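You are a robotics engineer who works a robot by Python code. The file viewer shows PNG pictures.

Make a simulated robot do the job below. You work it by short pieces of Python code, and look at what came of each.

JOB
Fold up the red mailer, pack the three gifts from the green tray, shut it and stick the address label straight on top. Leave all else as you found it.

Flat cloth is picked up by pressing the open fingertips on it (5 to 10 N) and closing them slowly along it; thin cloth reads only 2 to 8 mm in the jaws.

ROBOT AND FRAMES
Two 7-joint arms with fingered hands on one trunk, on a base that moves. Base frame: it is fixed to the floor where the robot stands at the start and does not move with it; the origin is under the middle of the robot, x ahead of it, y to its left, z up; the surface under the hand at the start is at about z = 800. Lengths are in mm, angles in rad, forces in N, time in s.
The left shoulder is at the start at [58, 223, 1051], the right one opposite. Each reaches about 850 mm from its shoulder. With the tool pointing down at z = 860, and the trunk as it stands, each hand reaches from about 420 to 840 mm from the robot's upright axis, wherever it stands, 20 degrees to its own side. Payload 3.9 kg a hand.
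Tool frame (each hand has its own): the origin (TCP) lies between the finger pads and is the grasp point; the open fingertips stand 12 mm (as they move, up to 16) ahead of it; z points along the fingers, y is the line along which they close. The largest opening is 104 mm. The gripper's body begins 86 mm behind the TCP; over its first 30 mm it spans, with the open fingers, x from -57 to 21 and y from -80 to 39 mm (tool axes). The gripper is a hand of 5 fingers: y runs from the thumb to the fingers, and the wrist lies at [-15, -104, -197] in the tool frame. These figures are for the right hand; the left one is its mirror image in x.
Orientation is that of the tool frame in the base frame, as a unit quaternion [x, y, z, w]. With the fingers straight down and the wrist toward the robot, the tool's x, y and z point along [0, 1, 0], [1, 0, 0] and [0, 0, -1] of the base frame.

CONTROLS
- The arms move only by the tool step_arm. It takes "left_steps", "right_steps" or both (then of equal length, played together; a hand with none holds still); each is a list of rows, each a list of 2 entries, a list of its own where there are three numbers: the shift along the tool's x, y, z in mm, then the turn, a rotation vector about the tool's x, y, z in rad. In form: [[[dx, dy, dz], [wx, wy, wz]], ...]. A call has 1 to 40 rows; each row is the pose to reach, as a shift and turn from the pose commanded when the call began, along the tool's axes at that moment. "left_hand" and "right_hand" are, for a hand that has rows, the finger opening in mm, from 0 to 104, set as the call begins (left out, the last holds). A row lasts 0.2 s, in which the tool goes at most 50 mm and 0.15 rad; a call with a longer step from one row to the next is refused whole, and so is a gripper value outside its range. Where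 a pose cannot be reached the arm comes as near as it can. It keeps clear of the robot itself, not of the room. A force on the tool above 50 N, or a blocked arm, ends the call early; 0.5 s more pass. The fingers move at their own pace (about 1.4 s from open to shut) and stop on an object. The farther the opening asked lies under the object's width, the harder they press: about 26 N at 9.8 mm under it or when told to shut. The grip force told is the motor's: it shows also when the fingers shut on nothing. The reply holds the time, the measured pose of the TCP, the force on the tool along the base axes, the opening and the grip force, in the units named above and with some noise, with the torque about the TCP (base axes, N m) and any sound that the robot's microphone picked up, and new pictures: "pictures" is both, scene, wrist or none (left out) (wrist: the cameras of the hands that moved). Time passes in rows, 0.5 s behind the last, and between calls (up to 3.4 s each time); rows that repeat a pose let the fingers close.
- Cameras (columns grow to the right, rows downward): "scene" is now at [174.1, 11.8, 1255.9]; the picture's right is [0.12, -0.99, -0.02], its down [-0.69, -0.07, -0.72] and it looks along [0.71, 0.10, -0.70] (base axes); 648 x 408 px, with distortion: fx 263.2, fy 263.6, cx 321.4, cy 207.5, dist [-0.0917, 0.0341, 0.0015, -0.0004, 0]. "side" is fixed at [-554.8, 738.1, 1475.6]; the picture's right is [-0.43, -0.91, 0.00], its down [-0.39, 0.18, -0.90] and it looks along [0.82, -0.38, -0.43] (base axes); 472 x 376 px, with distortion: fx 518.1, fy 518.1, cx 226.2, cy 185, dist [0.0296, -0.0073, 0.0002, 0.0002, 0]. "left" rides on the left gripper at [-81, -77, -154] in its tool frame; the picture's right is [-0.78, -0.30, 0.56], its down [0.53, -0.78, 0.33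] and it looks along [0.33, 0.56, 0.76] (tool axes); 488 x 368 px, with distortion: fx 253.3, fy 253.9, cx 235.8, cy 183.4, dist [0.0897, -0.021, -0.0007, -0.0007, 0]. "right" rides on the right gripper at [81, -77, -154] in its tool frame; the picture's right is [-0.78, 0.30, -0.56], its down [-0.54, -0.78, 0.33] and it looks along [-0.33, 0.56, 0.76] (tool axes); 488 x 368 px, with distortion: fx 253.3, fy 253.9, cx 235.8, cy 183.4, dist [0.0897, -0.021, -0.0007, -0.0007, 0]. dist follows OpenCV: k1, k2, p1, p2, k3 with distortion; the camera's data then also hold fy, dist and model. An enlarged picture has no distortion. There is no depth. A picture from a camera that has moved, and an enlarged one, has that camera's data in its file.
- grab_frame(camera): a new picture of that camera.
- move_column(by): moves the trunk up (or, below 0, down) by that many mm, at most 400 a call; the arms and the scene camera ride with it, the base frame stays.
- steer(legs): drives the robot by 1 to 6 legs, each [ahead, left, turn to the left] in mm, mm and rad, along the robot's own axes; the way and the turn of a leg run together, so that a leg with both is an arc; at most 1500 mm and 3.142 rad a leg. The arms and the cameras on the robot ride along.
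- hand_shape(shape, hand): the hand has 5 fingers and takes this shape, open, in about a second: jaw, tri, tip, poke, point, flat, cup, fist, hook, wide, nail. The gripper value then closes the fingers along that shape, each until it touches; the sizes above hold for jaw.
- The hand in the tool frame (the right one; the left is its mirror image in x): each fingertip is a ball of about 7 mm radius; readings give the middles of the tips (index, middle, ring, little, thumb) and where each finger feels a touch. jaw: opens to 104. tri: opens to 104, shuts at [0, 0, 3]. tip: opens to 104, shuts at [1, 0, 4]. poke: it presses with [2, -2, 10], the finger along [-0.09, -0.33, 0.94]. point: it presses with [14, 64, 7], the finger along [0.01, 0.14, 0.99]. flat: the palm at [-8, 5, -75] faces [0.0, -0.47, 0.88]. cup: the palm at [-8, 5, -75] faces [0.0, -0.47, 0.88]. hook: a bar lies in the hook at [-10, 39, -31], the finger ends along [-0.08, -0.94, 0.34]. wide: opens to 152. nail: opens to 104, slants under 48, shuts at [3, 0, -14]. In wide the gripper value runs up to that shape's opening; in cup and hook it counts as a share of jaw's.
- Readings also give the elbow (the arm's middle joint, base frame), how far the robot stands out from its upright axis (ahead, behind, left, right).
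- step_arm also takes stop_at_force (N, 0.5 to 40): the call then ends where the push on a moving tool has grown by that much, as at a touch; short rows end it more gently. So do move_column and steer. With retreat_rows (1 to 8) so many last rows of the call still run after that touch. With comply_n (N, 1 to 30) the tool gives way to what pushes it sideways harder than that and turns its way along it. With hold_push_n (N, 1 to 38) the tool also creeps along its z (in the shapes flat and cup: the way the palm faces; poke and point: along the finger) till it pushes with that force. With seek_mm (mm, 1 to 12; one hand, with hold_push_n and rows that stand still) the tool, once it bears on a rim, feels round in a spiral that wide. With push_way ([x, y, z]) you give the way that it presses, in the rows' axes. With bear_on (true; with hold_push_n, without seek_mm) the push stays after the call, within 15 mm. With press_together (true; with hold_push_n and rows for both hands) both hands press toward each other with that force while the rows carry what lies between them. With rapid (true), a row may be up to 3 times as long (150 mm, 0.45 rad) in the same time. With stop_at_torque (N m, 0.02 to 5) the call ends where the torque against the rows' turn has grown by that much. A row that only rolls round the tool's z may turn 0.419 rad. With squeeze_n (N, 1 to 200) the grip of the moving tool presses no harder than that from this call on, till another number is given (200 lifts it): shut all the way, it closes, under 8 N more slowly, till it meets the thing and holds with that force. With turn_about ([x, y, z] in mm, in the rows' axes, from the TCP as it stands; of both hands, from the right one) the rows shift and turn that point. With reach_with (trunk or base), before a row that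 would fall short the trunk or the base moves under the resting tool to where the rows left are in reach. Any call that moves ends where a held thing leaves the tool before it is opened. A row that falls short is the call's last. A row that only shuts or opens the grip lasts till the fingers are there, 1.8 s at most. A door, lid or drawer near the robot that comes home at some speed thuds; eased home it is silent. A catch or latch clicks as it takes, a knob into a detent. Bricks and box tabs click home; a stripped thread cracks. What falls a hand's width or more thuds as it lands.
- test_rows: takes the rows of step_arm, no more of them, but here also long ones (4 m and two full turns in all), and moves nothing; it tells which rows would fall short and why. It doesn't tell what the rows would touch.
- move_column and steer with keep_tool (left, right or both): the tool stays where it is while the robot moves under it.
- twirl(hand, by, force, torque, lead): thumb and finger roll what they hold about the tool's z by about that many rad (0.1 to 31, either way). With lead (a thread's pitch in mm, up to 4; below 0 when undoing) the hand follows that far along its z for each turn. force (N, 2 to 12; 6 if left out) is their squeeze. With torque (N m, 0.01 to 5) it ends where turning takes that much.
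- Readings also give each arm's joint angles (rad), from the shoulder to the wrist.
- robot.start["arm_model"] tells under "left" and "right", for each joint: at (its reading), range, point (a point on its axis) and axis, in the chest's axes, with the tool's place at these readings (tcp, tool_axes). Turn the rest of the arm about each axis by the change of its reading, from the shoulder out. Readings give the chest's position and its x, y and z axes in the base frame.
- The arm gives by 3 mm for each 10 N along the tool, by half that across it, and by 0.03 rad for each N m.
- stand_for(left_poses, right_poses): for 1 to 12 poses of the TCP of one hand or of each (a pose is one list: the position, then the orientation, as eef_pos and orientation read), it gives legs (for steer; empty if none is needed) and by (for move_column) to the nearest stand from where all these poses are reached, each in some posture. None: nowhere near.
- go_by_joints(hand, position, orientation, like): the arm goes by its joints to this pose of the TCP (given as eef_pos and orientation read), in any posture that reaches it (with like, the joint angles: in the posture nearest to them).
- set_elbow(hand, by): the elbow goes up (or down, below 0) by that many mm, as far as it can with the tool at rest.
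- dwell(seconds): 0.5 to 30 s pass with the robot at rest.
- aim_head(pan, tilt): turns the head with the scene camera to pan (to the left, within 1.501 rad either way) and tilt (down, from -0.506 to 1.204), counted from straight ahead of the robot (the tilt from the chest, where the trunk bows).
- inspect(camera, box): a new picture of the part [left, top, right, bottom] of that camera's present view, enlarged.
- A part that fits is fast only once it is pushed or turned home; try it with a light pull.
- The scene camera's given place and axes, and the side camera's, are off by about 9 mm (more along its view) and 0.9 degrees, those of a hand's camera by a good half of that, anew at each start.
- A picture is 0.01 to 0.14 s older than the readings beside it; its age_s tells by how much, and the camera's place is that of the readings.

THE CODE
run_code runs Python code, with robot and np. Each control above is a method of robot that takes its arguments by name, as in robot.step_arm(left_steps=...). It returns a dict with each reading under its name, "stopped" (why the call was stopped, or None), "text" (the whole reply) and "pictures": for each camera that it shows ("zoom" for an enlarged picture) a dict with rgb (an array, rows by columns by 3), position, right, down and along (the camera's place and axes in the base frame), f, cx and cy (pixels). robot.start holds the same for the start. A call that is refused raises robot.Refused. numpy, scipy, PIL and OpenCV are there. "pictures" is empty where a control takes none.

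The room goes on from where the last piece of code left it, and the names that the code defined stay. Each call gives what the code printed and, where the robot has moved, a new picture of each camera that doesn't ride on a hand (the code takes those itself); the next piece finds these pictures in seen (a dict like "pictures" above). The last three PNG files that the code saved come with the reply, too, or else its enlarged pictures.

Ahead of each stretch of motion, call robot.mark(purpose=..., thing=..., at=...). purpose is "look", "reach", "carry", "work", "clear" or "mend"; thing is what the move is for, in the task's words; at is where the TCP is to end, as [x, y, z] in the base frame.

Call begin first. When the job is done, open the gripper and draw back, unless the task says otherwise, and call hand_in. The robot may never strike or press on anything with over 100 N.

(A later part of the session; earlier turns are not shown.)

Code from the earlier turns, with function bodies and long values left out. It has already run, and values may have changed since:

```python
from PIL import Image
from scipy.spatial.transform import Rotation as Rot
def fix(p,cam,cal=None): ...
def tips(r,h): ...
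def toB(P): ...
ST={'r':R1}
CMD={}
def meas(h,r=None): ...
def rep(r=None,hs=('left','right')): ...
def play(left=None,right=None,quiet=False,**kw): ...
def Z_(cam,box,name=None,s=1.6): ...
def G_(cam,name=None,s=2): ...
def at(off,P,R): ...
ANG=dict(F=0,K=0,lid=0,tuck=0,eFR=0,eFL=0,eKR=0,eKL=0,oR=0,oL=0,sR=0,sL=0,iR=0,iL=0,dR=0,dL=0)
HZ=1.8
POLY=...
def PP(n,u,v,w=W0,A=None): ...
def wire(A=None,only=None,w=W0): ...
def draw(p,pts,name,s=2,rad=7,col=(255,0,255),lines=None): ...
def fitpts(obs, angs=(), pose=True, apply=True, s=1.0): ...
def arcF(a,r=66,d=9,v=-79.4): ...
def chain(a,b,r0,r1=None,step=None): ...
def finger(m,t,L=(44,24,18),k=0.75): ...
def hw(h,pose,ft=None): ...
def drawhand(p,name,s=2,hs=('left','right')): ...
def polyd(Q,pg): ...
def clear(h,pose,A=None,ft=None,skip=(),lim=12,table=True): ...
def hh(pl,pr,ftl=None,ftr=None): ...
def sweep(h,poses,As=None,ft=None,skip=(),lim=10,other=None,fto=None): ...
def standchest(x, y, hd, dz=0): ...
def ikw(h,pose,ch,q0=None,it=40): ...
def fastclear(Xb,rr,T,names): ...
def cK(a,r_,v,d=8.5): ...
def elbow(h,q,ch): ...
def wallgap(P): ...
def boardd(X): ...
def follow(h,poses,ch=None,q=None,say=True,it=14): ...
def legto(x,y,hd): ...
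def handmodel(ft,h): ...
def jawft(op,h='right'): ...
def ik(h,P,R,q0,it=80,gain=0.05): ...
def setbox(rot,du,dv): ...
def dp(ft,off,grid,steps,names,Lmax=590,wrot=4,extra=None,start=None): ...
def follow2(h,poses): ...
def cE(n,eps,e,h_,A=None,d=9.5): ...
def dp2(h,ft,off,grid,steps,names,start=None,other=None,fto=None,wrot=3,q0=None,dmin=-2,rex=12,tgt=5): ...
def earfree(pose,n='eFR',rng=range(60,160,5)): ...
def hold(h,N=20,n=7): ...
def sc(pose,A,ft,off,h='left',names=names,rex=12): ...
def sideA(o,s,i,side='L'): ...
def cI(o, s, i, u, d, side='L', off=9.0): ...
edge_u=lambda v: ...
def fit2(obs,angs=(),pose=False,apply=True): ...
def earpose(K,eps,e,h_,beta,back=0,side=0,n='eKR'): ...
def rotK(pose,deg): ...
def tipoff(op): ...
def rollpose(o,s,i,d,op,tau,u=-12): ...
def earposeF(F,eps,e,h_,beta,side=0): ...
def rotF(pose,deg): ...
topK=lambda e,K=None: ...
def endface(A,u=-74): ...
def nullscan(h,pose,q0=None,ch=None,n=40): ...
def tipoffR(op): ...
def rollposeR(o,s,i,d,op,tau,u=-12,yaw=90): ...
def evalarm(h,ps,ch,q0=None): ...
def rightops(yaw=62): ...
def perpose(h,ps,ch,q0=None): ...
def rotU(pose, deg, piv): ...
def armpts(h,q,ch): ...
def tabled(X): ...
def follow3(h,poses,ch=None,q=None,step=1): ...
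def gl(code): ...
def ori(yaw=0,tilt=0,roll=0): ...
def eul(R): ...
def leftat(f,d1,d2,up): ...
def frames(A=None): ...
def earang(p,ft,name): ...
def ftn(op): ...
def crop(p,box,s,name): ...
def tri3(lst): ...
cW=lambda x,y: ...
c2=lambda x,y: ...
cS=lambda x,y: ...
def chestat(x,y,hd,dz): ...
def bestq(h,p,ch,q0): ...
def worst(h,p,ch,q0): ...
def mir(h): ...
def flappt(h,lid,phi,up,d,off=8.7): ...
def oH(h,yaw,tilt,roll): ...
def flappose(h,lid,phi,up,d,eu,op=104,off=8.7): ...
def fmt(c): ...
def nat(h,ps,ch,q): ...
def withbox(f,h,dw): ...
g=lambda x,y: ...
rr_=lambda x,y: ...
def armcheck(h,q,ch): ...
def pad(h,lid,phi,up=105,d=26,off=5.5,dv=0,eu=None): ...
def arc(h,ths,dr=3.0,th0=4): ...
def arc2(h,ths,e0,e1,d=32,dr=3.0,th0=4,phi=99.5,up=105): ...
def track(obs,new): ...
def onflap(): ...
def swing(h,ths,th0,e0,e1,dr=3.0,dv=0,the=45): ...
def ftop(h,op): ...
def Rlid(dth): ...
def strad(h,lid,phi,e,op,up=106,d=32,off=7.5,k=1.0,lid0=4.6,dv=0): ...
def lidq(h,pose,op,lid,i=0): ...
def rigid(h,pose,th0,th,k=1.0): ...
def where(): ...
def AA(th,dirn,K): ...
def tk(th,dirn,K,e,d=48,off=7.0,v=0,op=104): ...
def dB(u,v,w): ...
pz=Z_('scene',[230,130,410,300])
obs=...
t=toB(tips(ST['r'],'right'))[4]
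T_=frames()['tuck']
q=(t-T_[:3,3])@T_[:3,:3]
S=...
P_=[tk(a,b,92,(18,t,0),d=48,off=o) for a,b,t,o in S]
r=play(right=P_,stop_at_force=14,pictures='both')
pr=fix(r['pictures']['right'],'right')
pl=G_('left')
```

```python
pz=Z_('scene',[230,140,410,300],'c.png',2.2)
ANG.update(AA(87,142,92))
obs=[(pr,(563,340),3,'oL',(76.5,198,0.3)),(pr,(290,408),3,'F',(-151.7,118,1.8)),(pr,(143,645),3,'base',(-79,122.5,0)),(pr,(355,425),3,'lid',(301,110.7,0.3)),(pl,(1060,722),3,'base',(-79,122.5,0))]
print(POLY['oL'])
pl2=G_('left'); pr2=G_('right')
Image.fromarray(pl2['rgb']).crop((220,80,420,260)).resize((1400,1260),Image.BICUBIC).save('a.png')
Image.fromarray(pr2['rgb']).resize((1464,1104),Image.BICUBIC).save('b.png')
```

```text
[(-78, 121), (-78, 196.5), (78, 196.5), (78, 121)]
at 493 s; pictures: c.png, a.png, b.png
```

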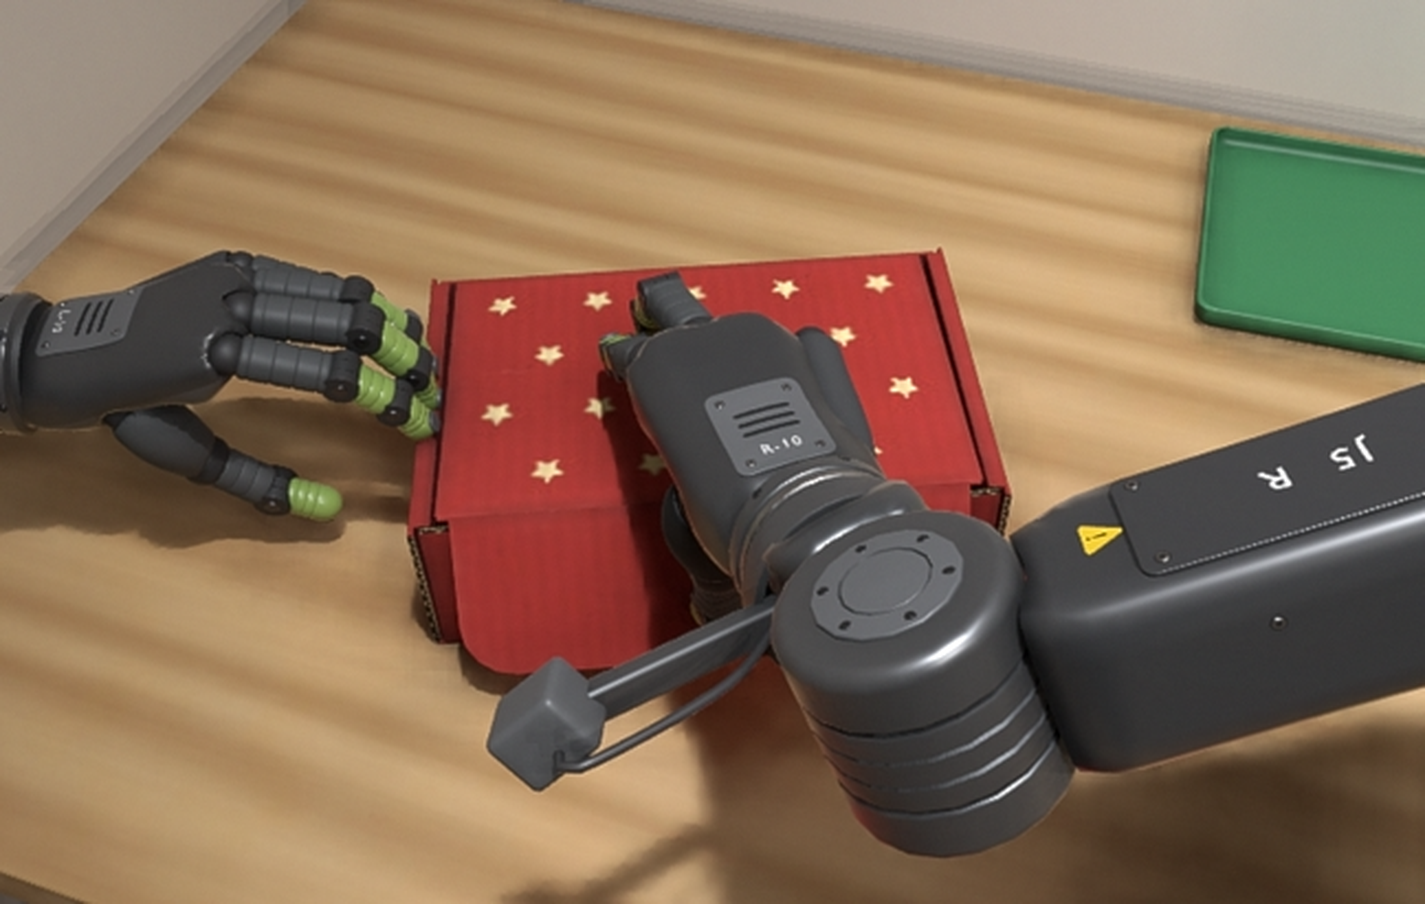

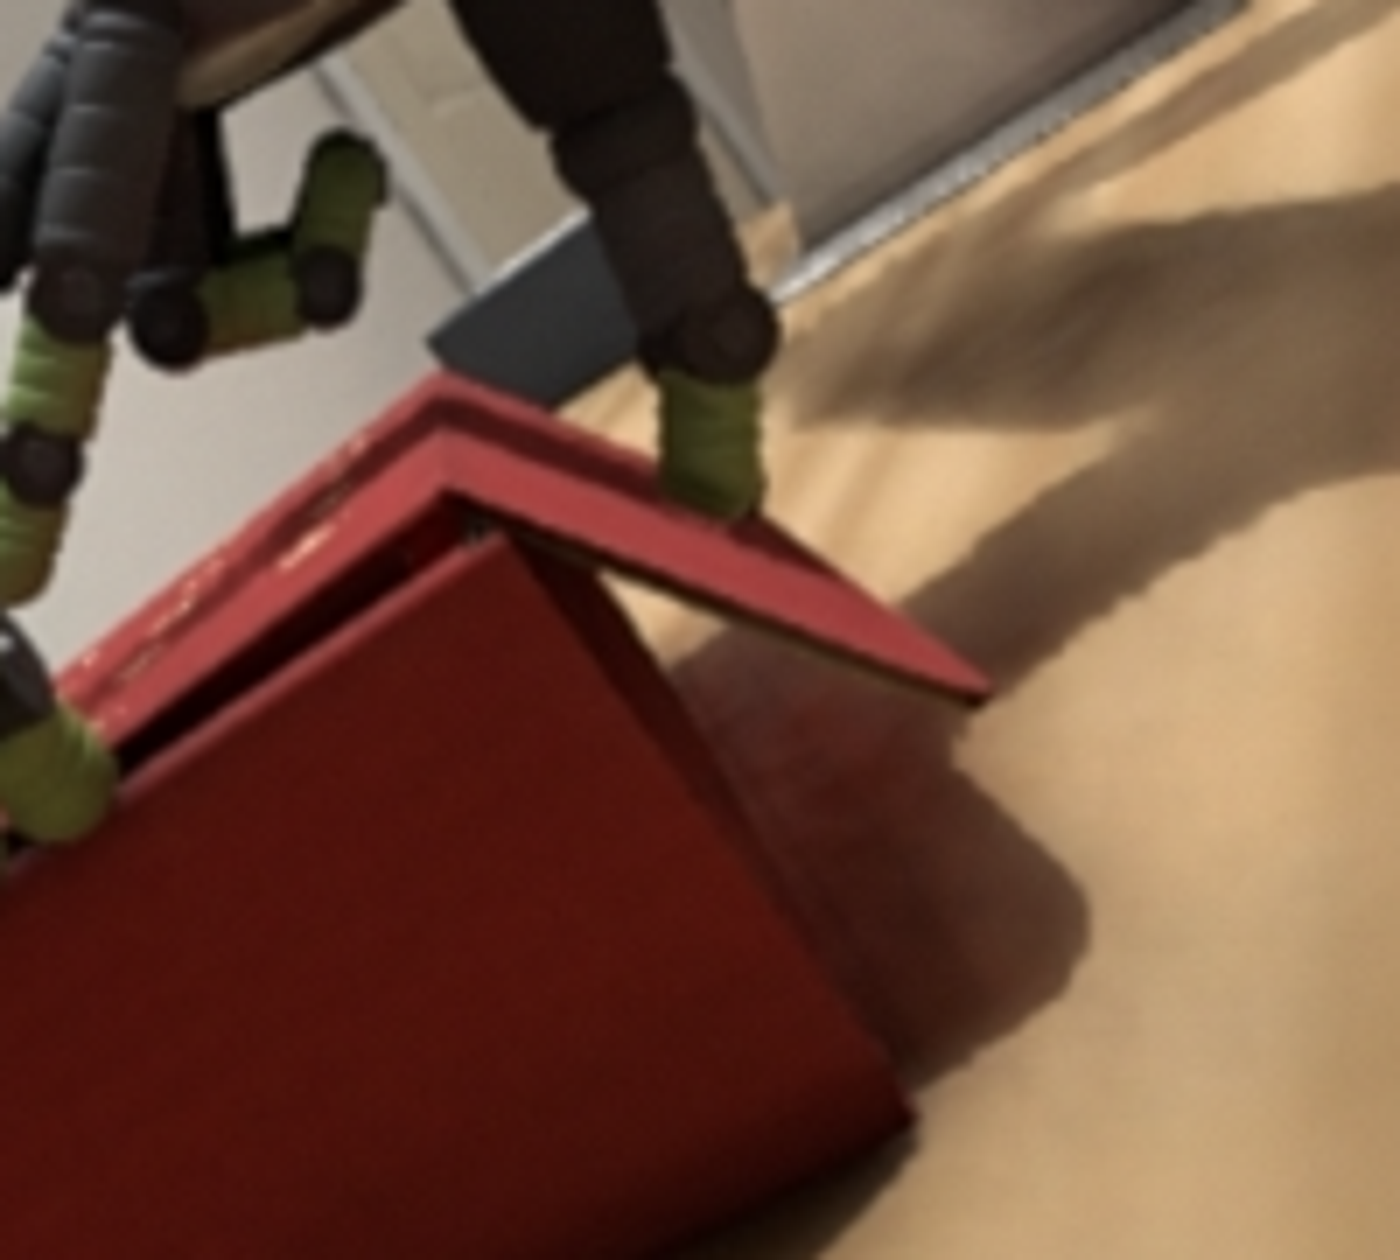

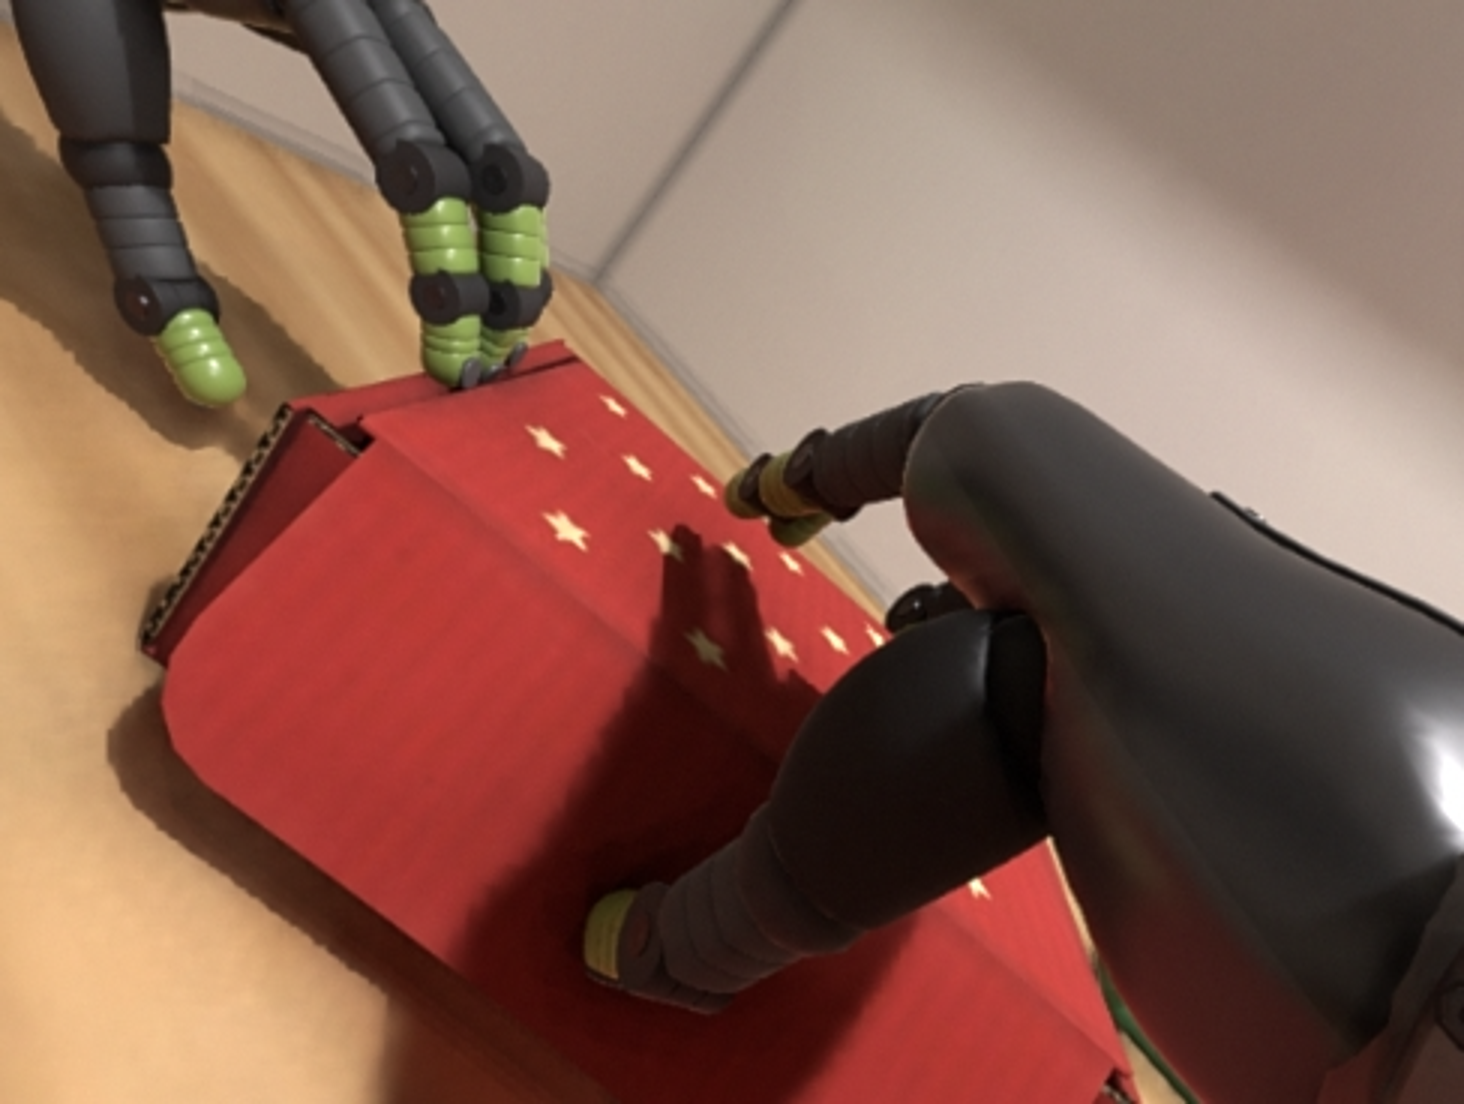

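```python
def cl(x,y): return (220+x/7,80+y/7)
obs=[(pr2,(563,340),3,'oL',(78,198,0.3)),(pr2,(286,408),3,'F',(-151.7,118,1.8)),(pr2,(141,645),3,'base',(-79,122.5,0)),(pr2,(358,419),3,'lid',(301,110.7,0.3)),(pr2,(1130,1068),3,'lid',(301,-110.7,0.3)),
(pl2,cl(918,1115),1,'base',(-79,122.5,0)),(pl2,cl(443,478),1,'lid',(301,110.7,0.3)),(pl2,cl(438,368),1,'lid',(301,-110.7,0.3)),(pl2,cl(985,700),1,'tuck',(369,92,1.8)),
(pz,(434,281),2.2,'oL',(78,198,0.3)),(pz,(941,250),2.2,'oR',(78,-198,0.3)),(pz,(437,517),2.2,'lid',(301,110.7,0.3)),(pz,(980,482),2.2,'lid',(301,-110.7,0.3)),(pz,(510,674),2.2,'tuck',(370,84,1.8)),(pz,(440,643),2.2,'base',(-79,122.5,0)),(pz,(456,283),2.2,'lid',(151.5,110.7,0.3)),(pz,(922,255),2.2,'lid',(151.5,-110.7,0.3))]
fit2(obs,('lid','K','tuck','F'),True)
def ontuck():
    t=toB(tips(ST['r'],'right'))[4]; T_=frames()['tuck']; q=(t-T_[:3,3])@T_[:3,:3]; print('thumb on tuck d,v,off',np.round([q[0]-301,q[1],HZ-q[2]],1),t)
    print('hinge',toB(PP('lid',151.5,0,1.8)),'crease',toB(PP('lid',301,0,1.8)),'tip',toB(PP('tuck',370,0,1.8)),'Ftop',toB(PP('F',-151.7,0,1.8)))
ontuck(); print(toB(tips(ST['r'],'left')))
draw(pz,[],'c.png',s=2.2,lines=wire(None,['lid','tuck','F','K','oL','oR']));b=draw(pr2,list(tips(ST['r'],'right')),'b.png',s=3,lines=wire(None,['lid','F','tuck','oL']))
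```

```text
box [558.8 409.5 800. ] 19.86 {'lid': 84.8, 'K': 92.6, 'tuck': 61.5, 'F': 86.6} res [1.5 2.2 2.1 1.6 1.  0.8 1.3 0.9 0.5 2.8 2.5 1.3 1.7 2.4 2.3 0.9 0.4]
thumb on tuck d,v,off [42.1  2.4  4.4] [-101.8    2.4   49.5]
hinge [73.  -0.  76.7] crease [-76.3   0.   83.3] tip [-111.8    0.    24.2] Ftop [-81.    0.   76.9]
[[-22.9 121.5  84.1]
 [ -5.6 121.   83.8]
 [ 10.7 122.9  87.4]
 [ 25.6 129.5  97. ]
 [-14.4 173.7  28.2]]
at 493 s; pictures: c.png, b.png
```

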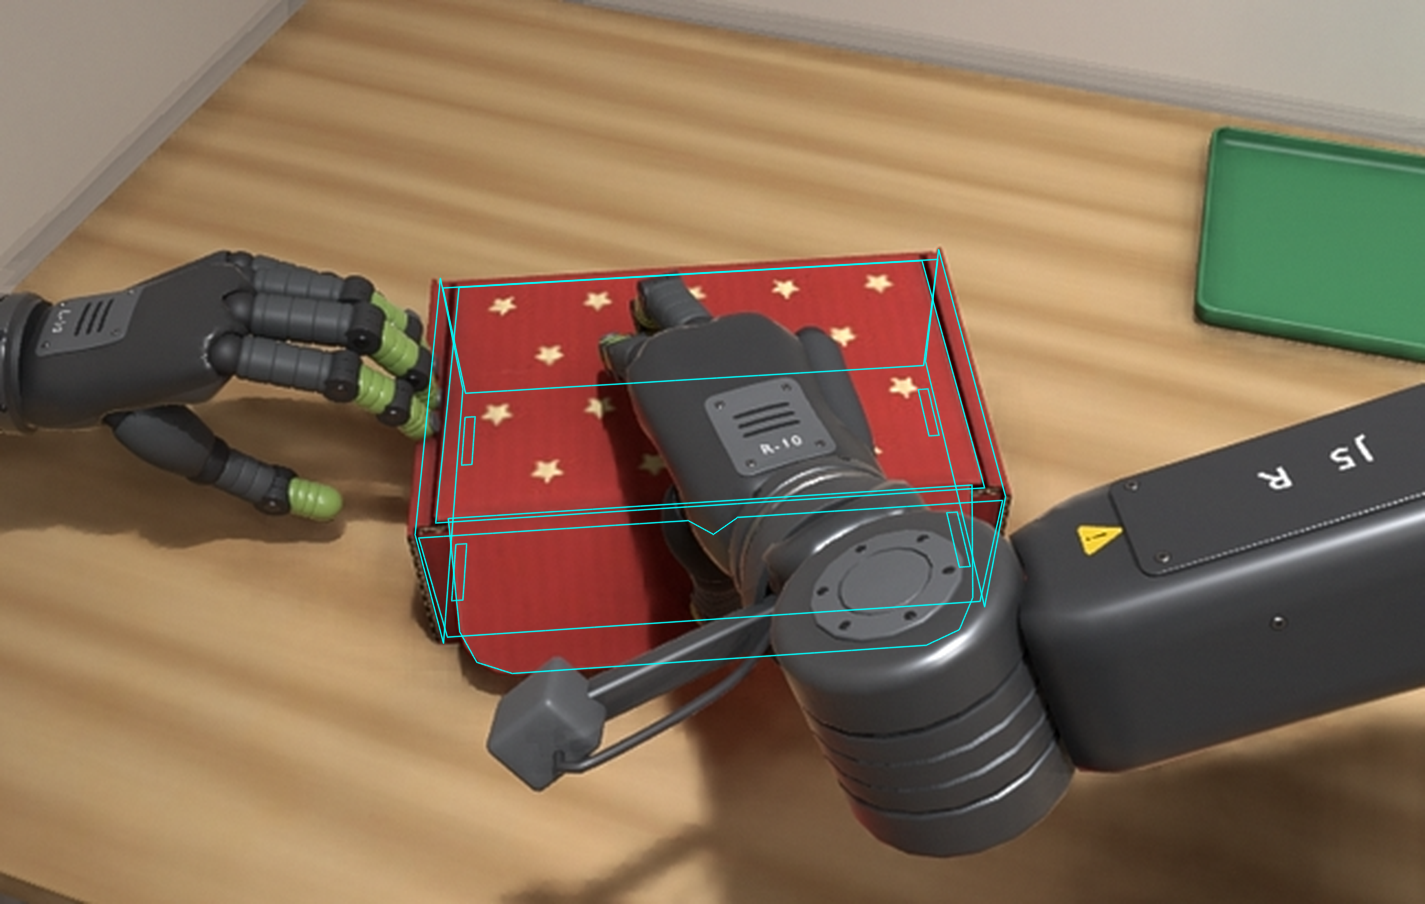

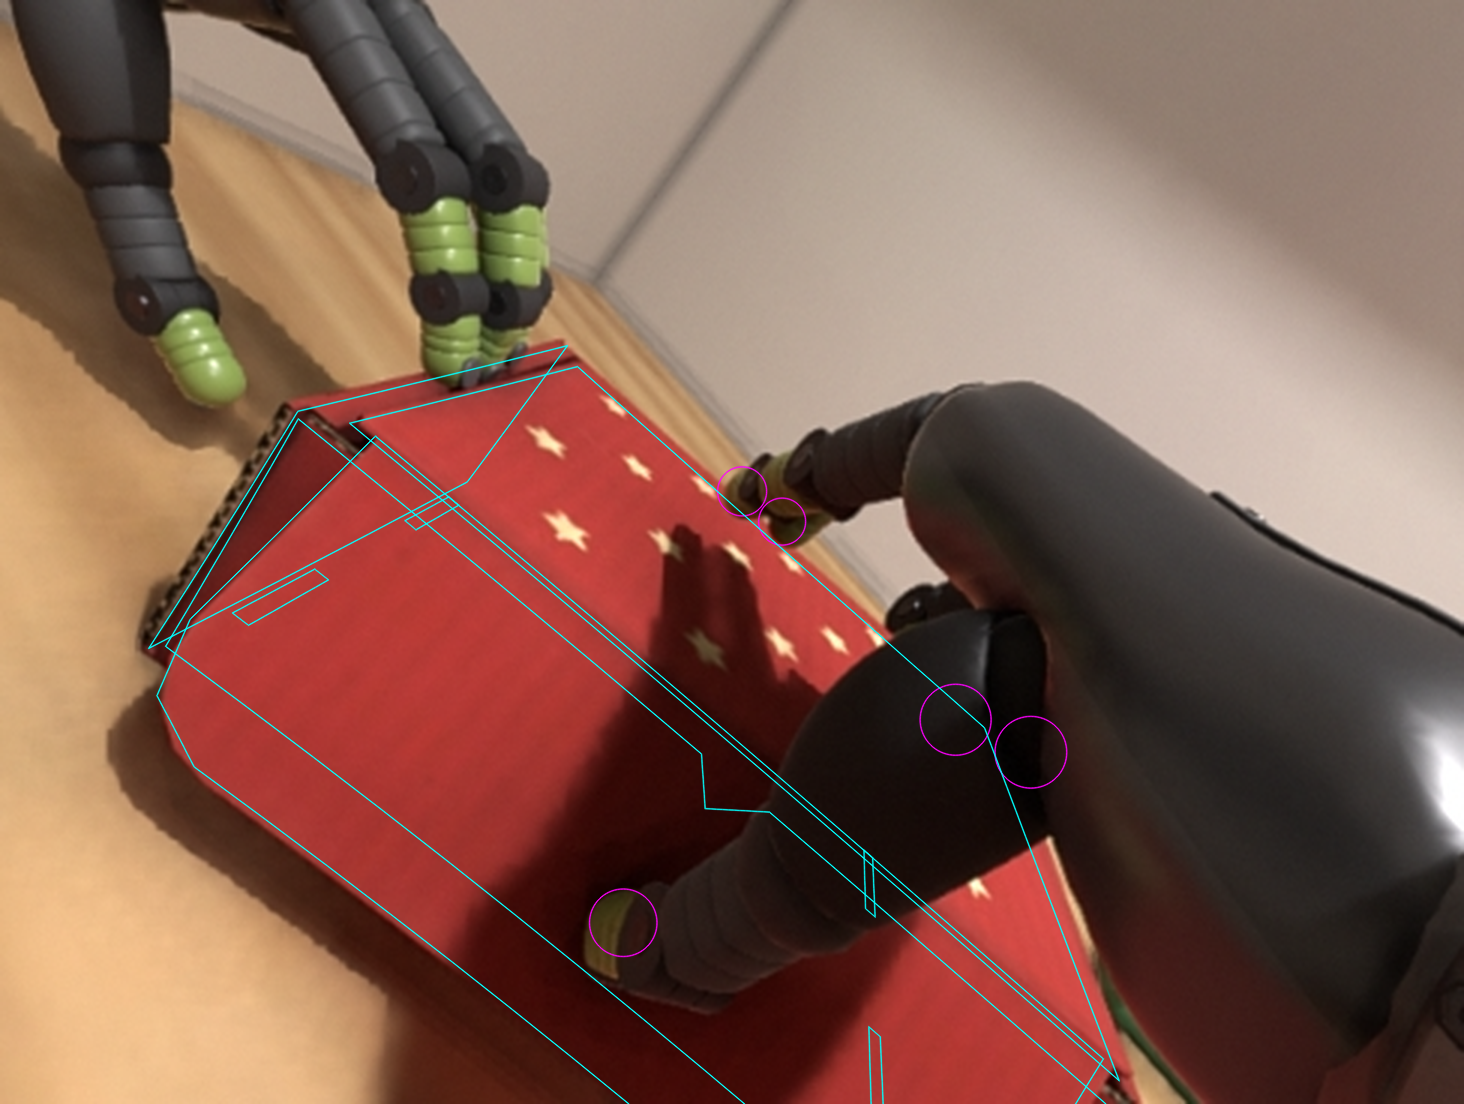

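```python
P,R=CMD['right']; print(eul(R),toB(P),toB(meas('right')[0]))
th=P+R@np.array([0,-56,1.])
def tiltby(R,a): return R@Rot.from_rotvec([np.radians(a),0,0]).as_matrix()
for a in(-14,14): print(a,eul(tiltby(R,a)))
sg=1 if eul(tiltby(R,14))[1]<eul(R)[1] else -1
Q=[at(np.array([0,-56,1.]),th+dB(0,0,1.5*s),tiltby(R,sg*14.5*s)) for s in(0.3,0.6,0.85,1)]
f=np.array(ST['r']['right_fingertips']); print([toB(Q[-1][0]+Q[-1][1]@x).round(0).tolist() for x in f])
robot.mark(purpose='work',thing='tuck flap',at=Q[-1][0].tolist())
r=play(right=Q+[Q[-1]]); print(toB(tips(r,'right')),r['right_fingertips'])
```

```text
[15. 32.  0.] [-52.9  14.7  76.1] [-56.2  15.1  79.4]
-14 [15. 46.  0.]
14 [15. 18.  0.]
[[3.0, 40.0, 80.0], [10.0, 24.0, 78.0], [-63.0, -14.0, 115.0], [-63.0, -27.0, 122.0], [-98.0, 2.0, 47.0]]
right tcpB [-49.5  17.4  71.2] F [-6.3 -2.1  9.5] w 94.5 g 0.0 elbB [-244.3 -322.7  333.5] marg 0.62
  > left_touch: [[-6.0, 34.3, 8.4], [11.2, 33.8, 7.1], -, -, -]
  > right_touch: [[9.1, 55.8, 8.2], [-7.9, 61.3, 11.5], -, -, [1.1, -56.3, 5.2]]
  > right joints allow a turn about the tool's z of: [1.92, -3.665]
[[   2.5   41.2   85.6]
 [   8.8   23.6   86. ]
 [ -65.7  -12.9  121.6]
 [ -65.2  -26.2  127.9]
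 [-103.8    4.5   51.8]] [[9.0, 58.2, 3.5], [-9.7, 59.6, 3.5], [-24.7, -7.2, -55.3], [-37.6, -8.3, -62.3], [2.1, -59.0, 1.5]]
at 494 s; pictures: scene, side
```

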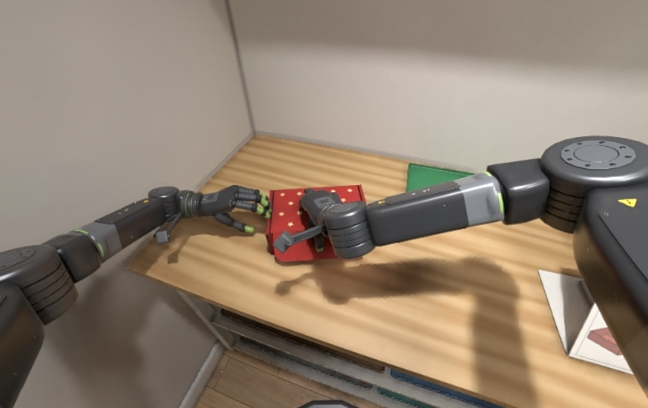

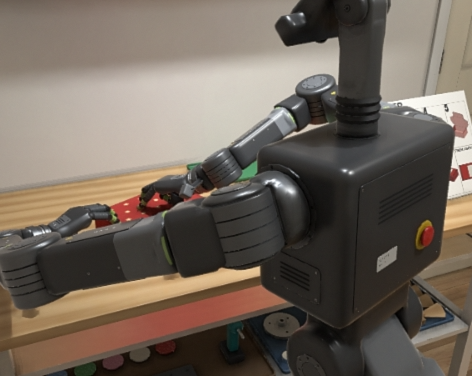

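```python
P,R=CMD['right']; P1=P+11*R[:,1]+dB(0,0,-4)
r=play(right=[(P+(P1-P)*0.7,R)]+[(P1,R)]*4,right_hand=70,squeeze_n=16,pictures='wrist'); print(toB(tips(r,'right')),r['right_fingertips']); rep(r,['left'])
pr=fix(r['pictures']['right'],'right'); pl=G_('left')
ANG.update(AA(89,170,92))
a=draw(pl,list(tips(ST['r'],'right')[[4]]),'a.png',s=3,lines=wire(None,['lid','F','tuck']))
b=draw(pr,list(tips(ST['r'],'right')),'b.png',s=3,lines=wire(None,['lid','F','tuck']))
```

```text
right tcpB [-40.4  20.6  73.4] F [-6.  -2.  13.5] w 91.4 g 5.1 elbB [-243.  -316.4  332.6] marg 0.64
  > left_touch: [[-5.0, 34.0, 6.8], [12.4, 34.4, 6.9], -, -, -]
  > right_touch: [[9.1, 52.0, 9.0], [-6.6, 57.7, 10.9], -, -, [-2.7, -56.2, 5.2]]
  > right joints allow a turn about the tool's z of: [2.094, -3.665]
[[  7.3  43.8  85.4]
 [ 12.8  26.1  87.2]
 [-57.5  -9.8 127.2]
 [-57.4 -21.9 132.7]
 [-94.8   2.4  54.4]] [[9.3, 53.3, 4.7], [-9.2, 54.4, 3.1], [-24.6, -7.0, -58.8], [-36.2, -8.3, -65.0], [-2.7, -60.4, 0.4]]
left tcpB [-16.5 149.5  58.4] F [1.1 1.3 7.2] w 61.3 g 0.0 elbB [-266.   417.7  226.4] marg 0.67
  > left_touch: [[-5.0, 34.0, 6.8], [12.4, 34.4, 6.9], -, -, -]
  > right_touch: [[9.1, 52.0, 9.0], [-6.6, 57.7, 10.9], -, -, [-2.7, -56.2, 5.2]]
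  > right joints allow a turn about the tool's z of: [2.094, -3.665]
at 498 s; pictures: scene, side, a.png, b.png
```

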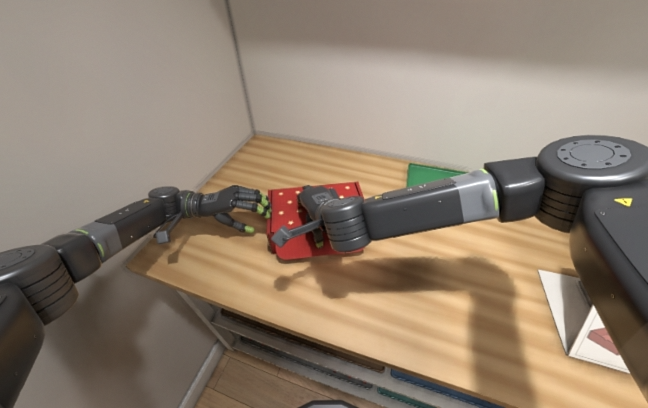

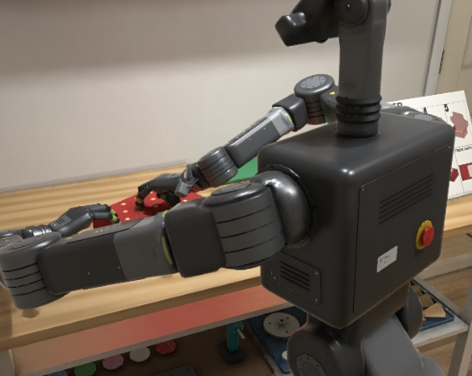

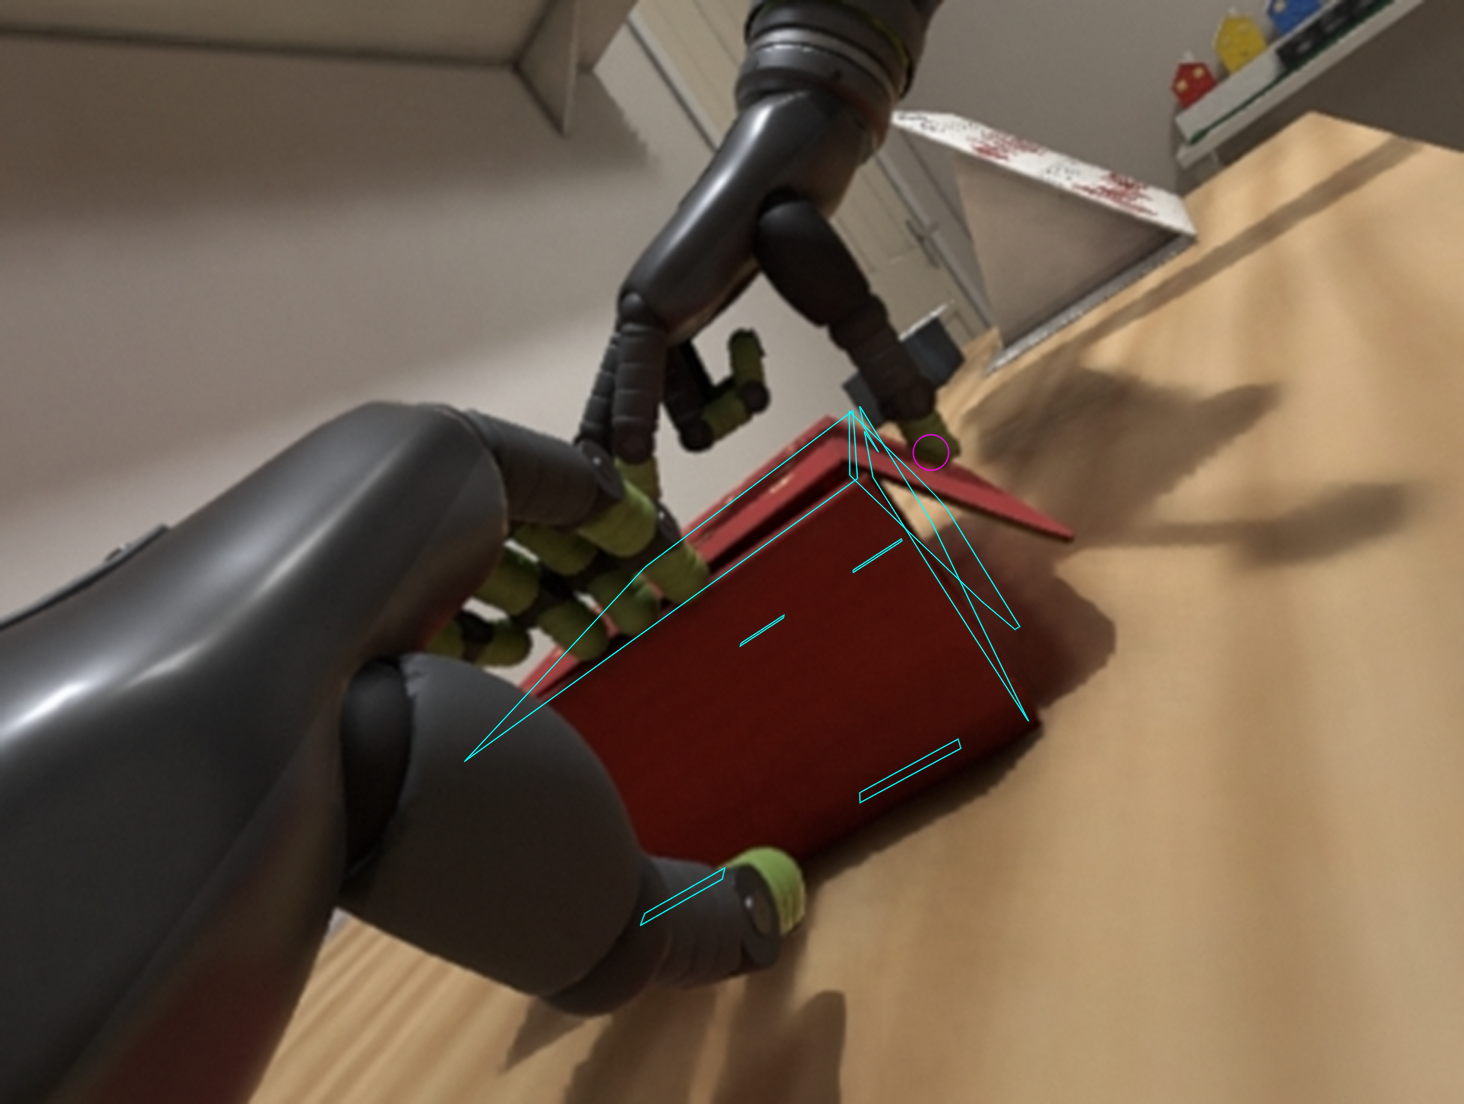

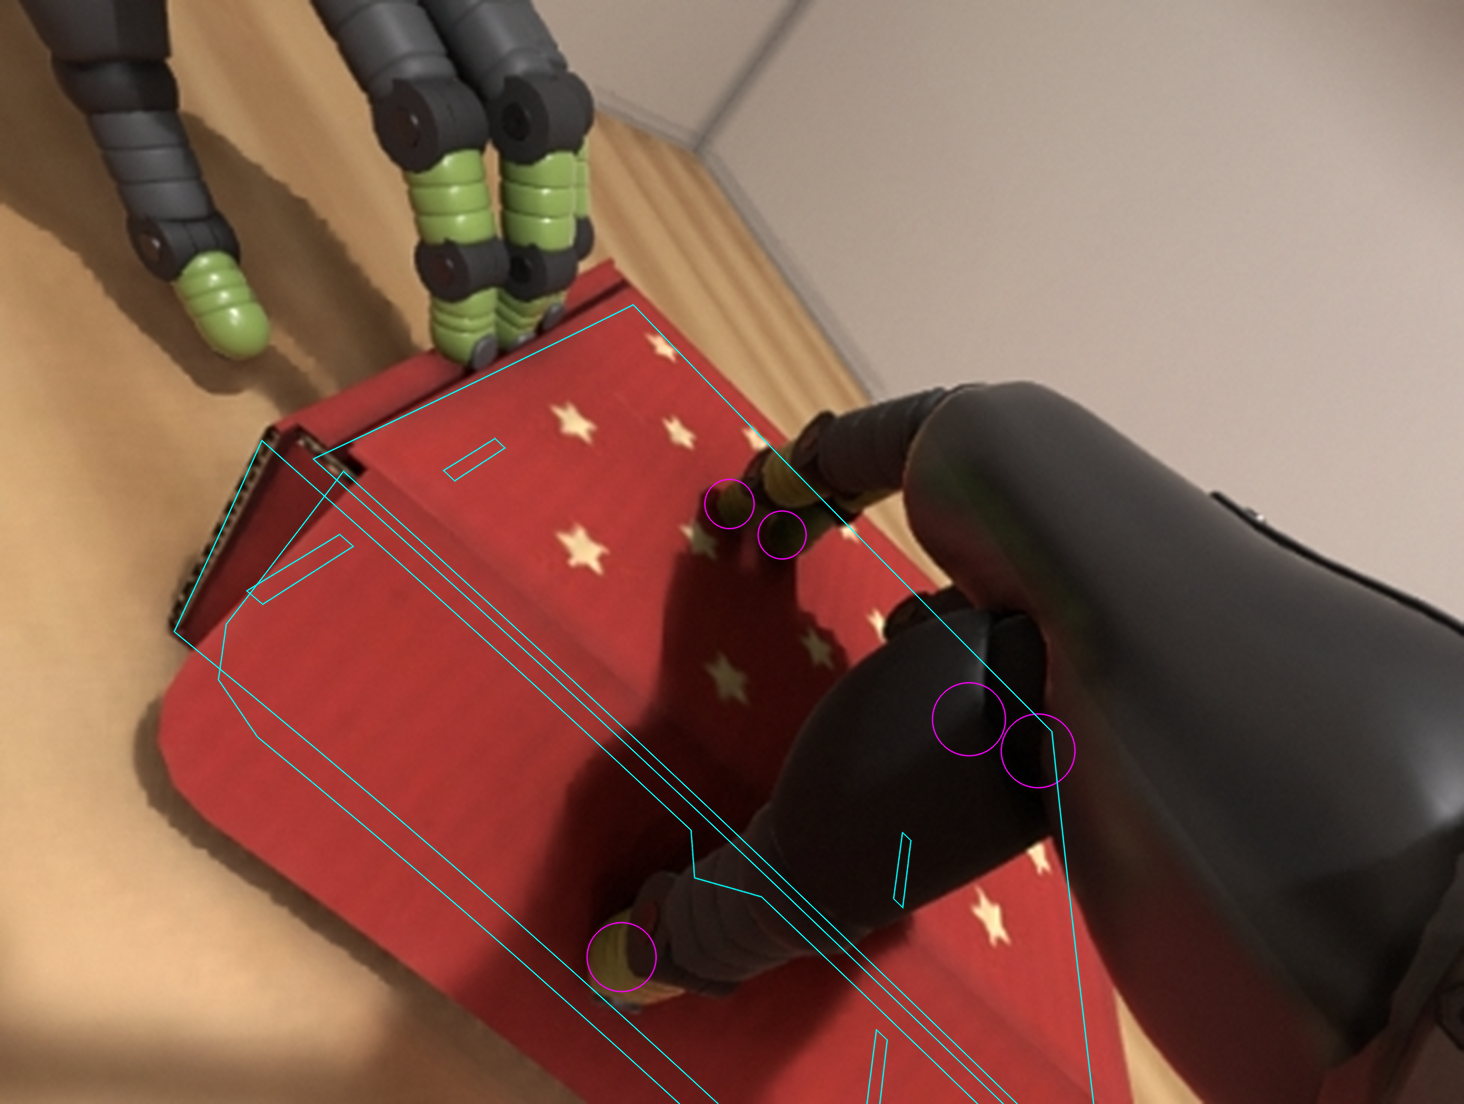

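```python
pz=Z_('scene',[230,140,410,300],'c.png',2.2); pr2=G_('right'); pl2=G_('left')
Image.fromarray(pl2['rgb']).crop((220,80,420,260)).resize((1400,1260),Image.BICUBIC).save('a.png')
Image.fromarray(pr2['rgb']).crop((40,60,240,240)).resize((1400,1260),Image.BICUBIC).save('b.png')
```

```text
at 498 s; pictures: c.png, a.png, b.png
```

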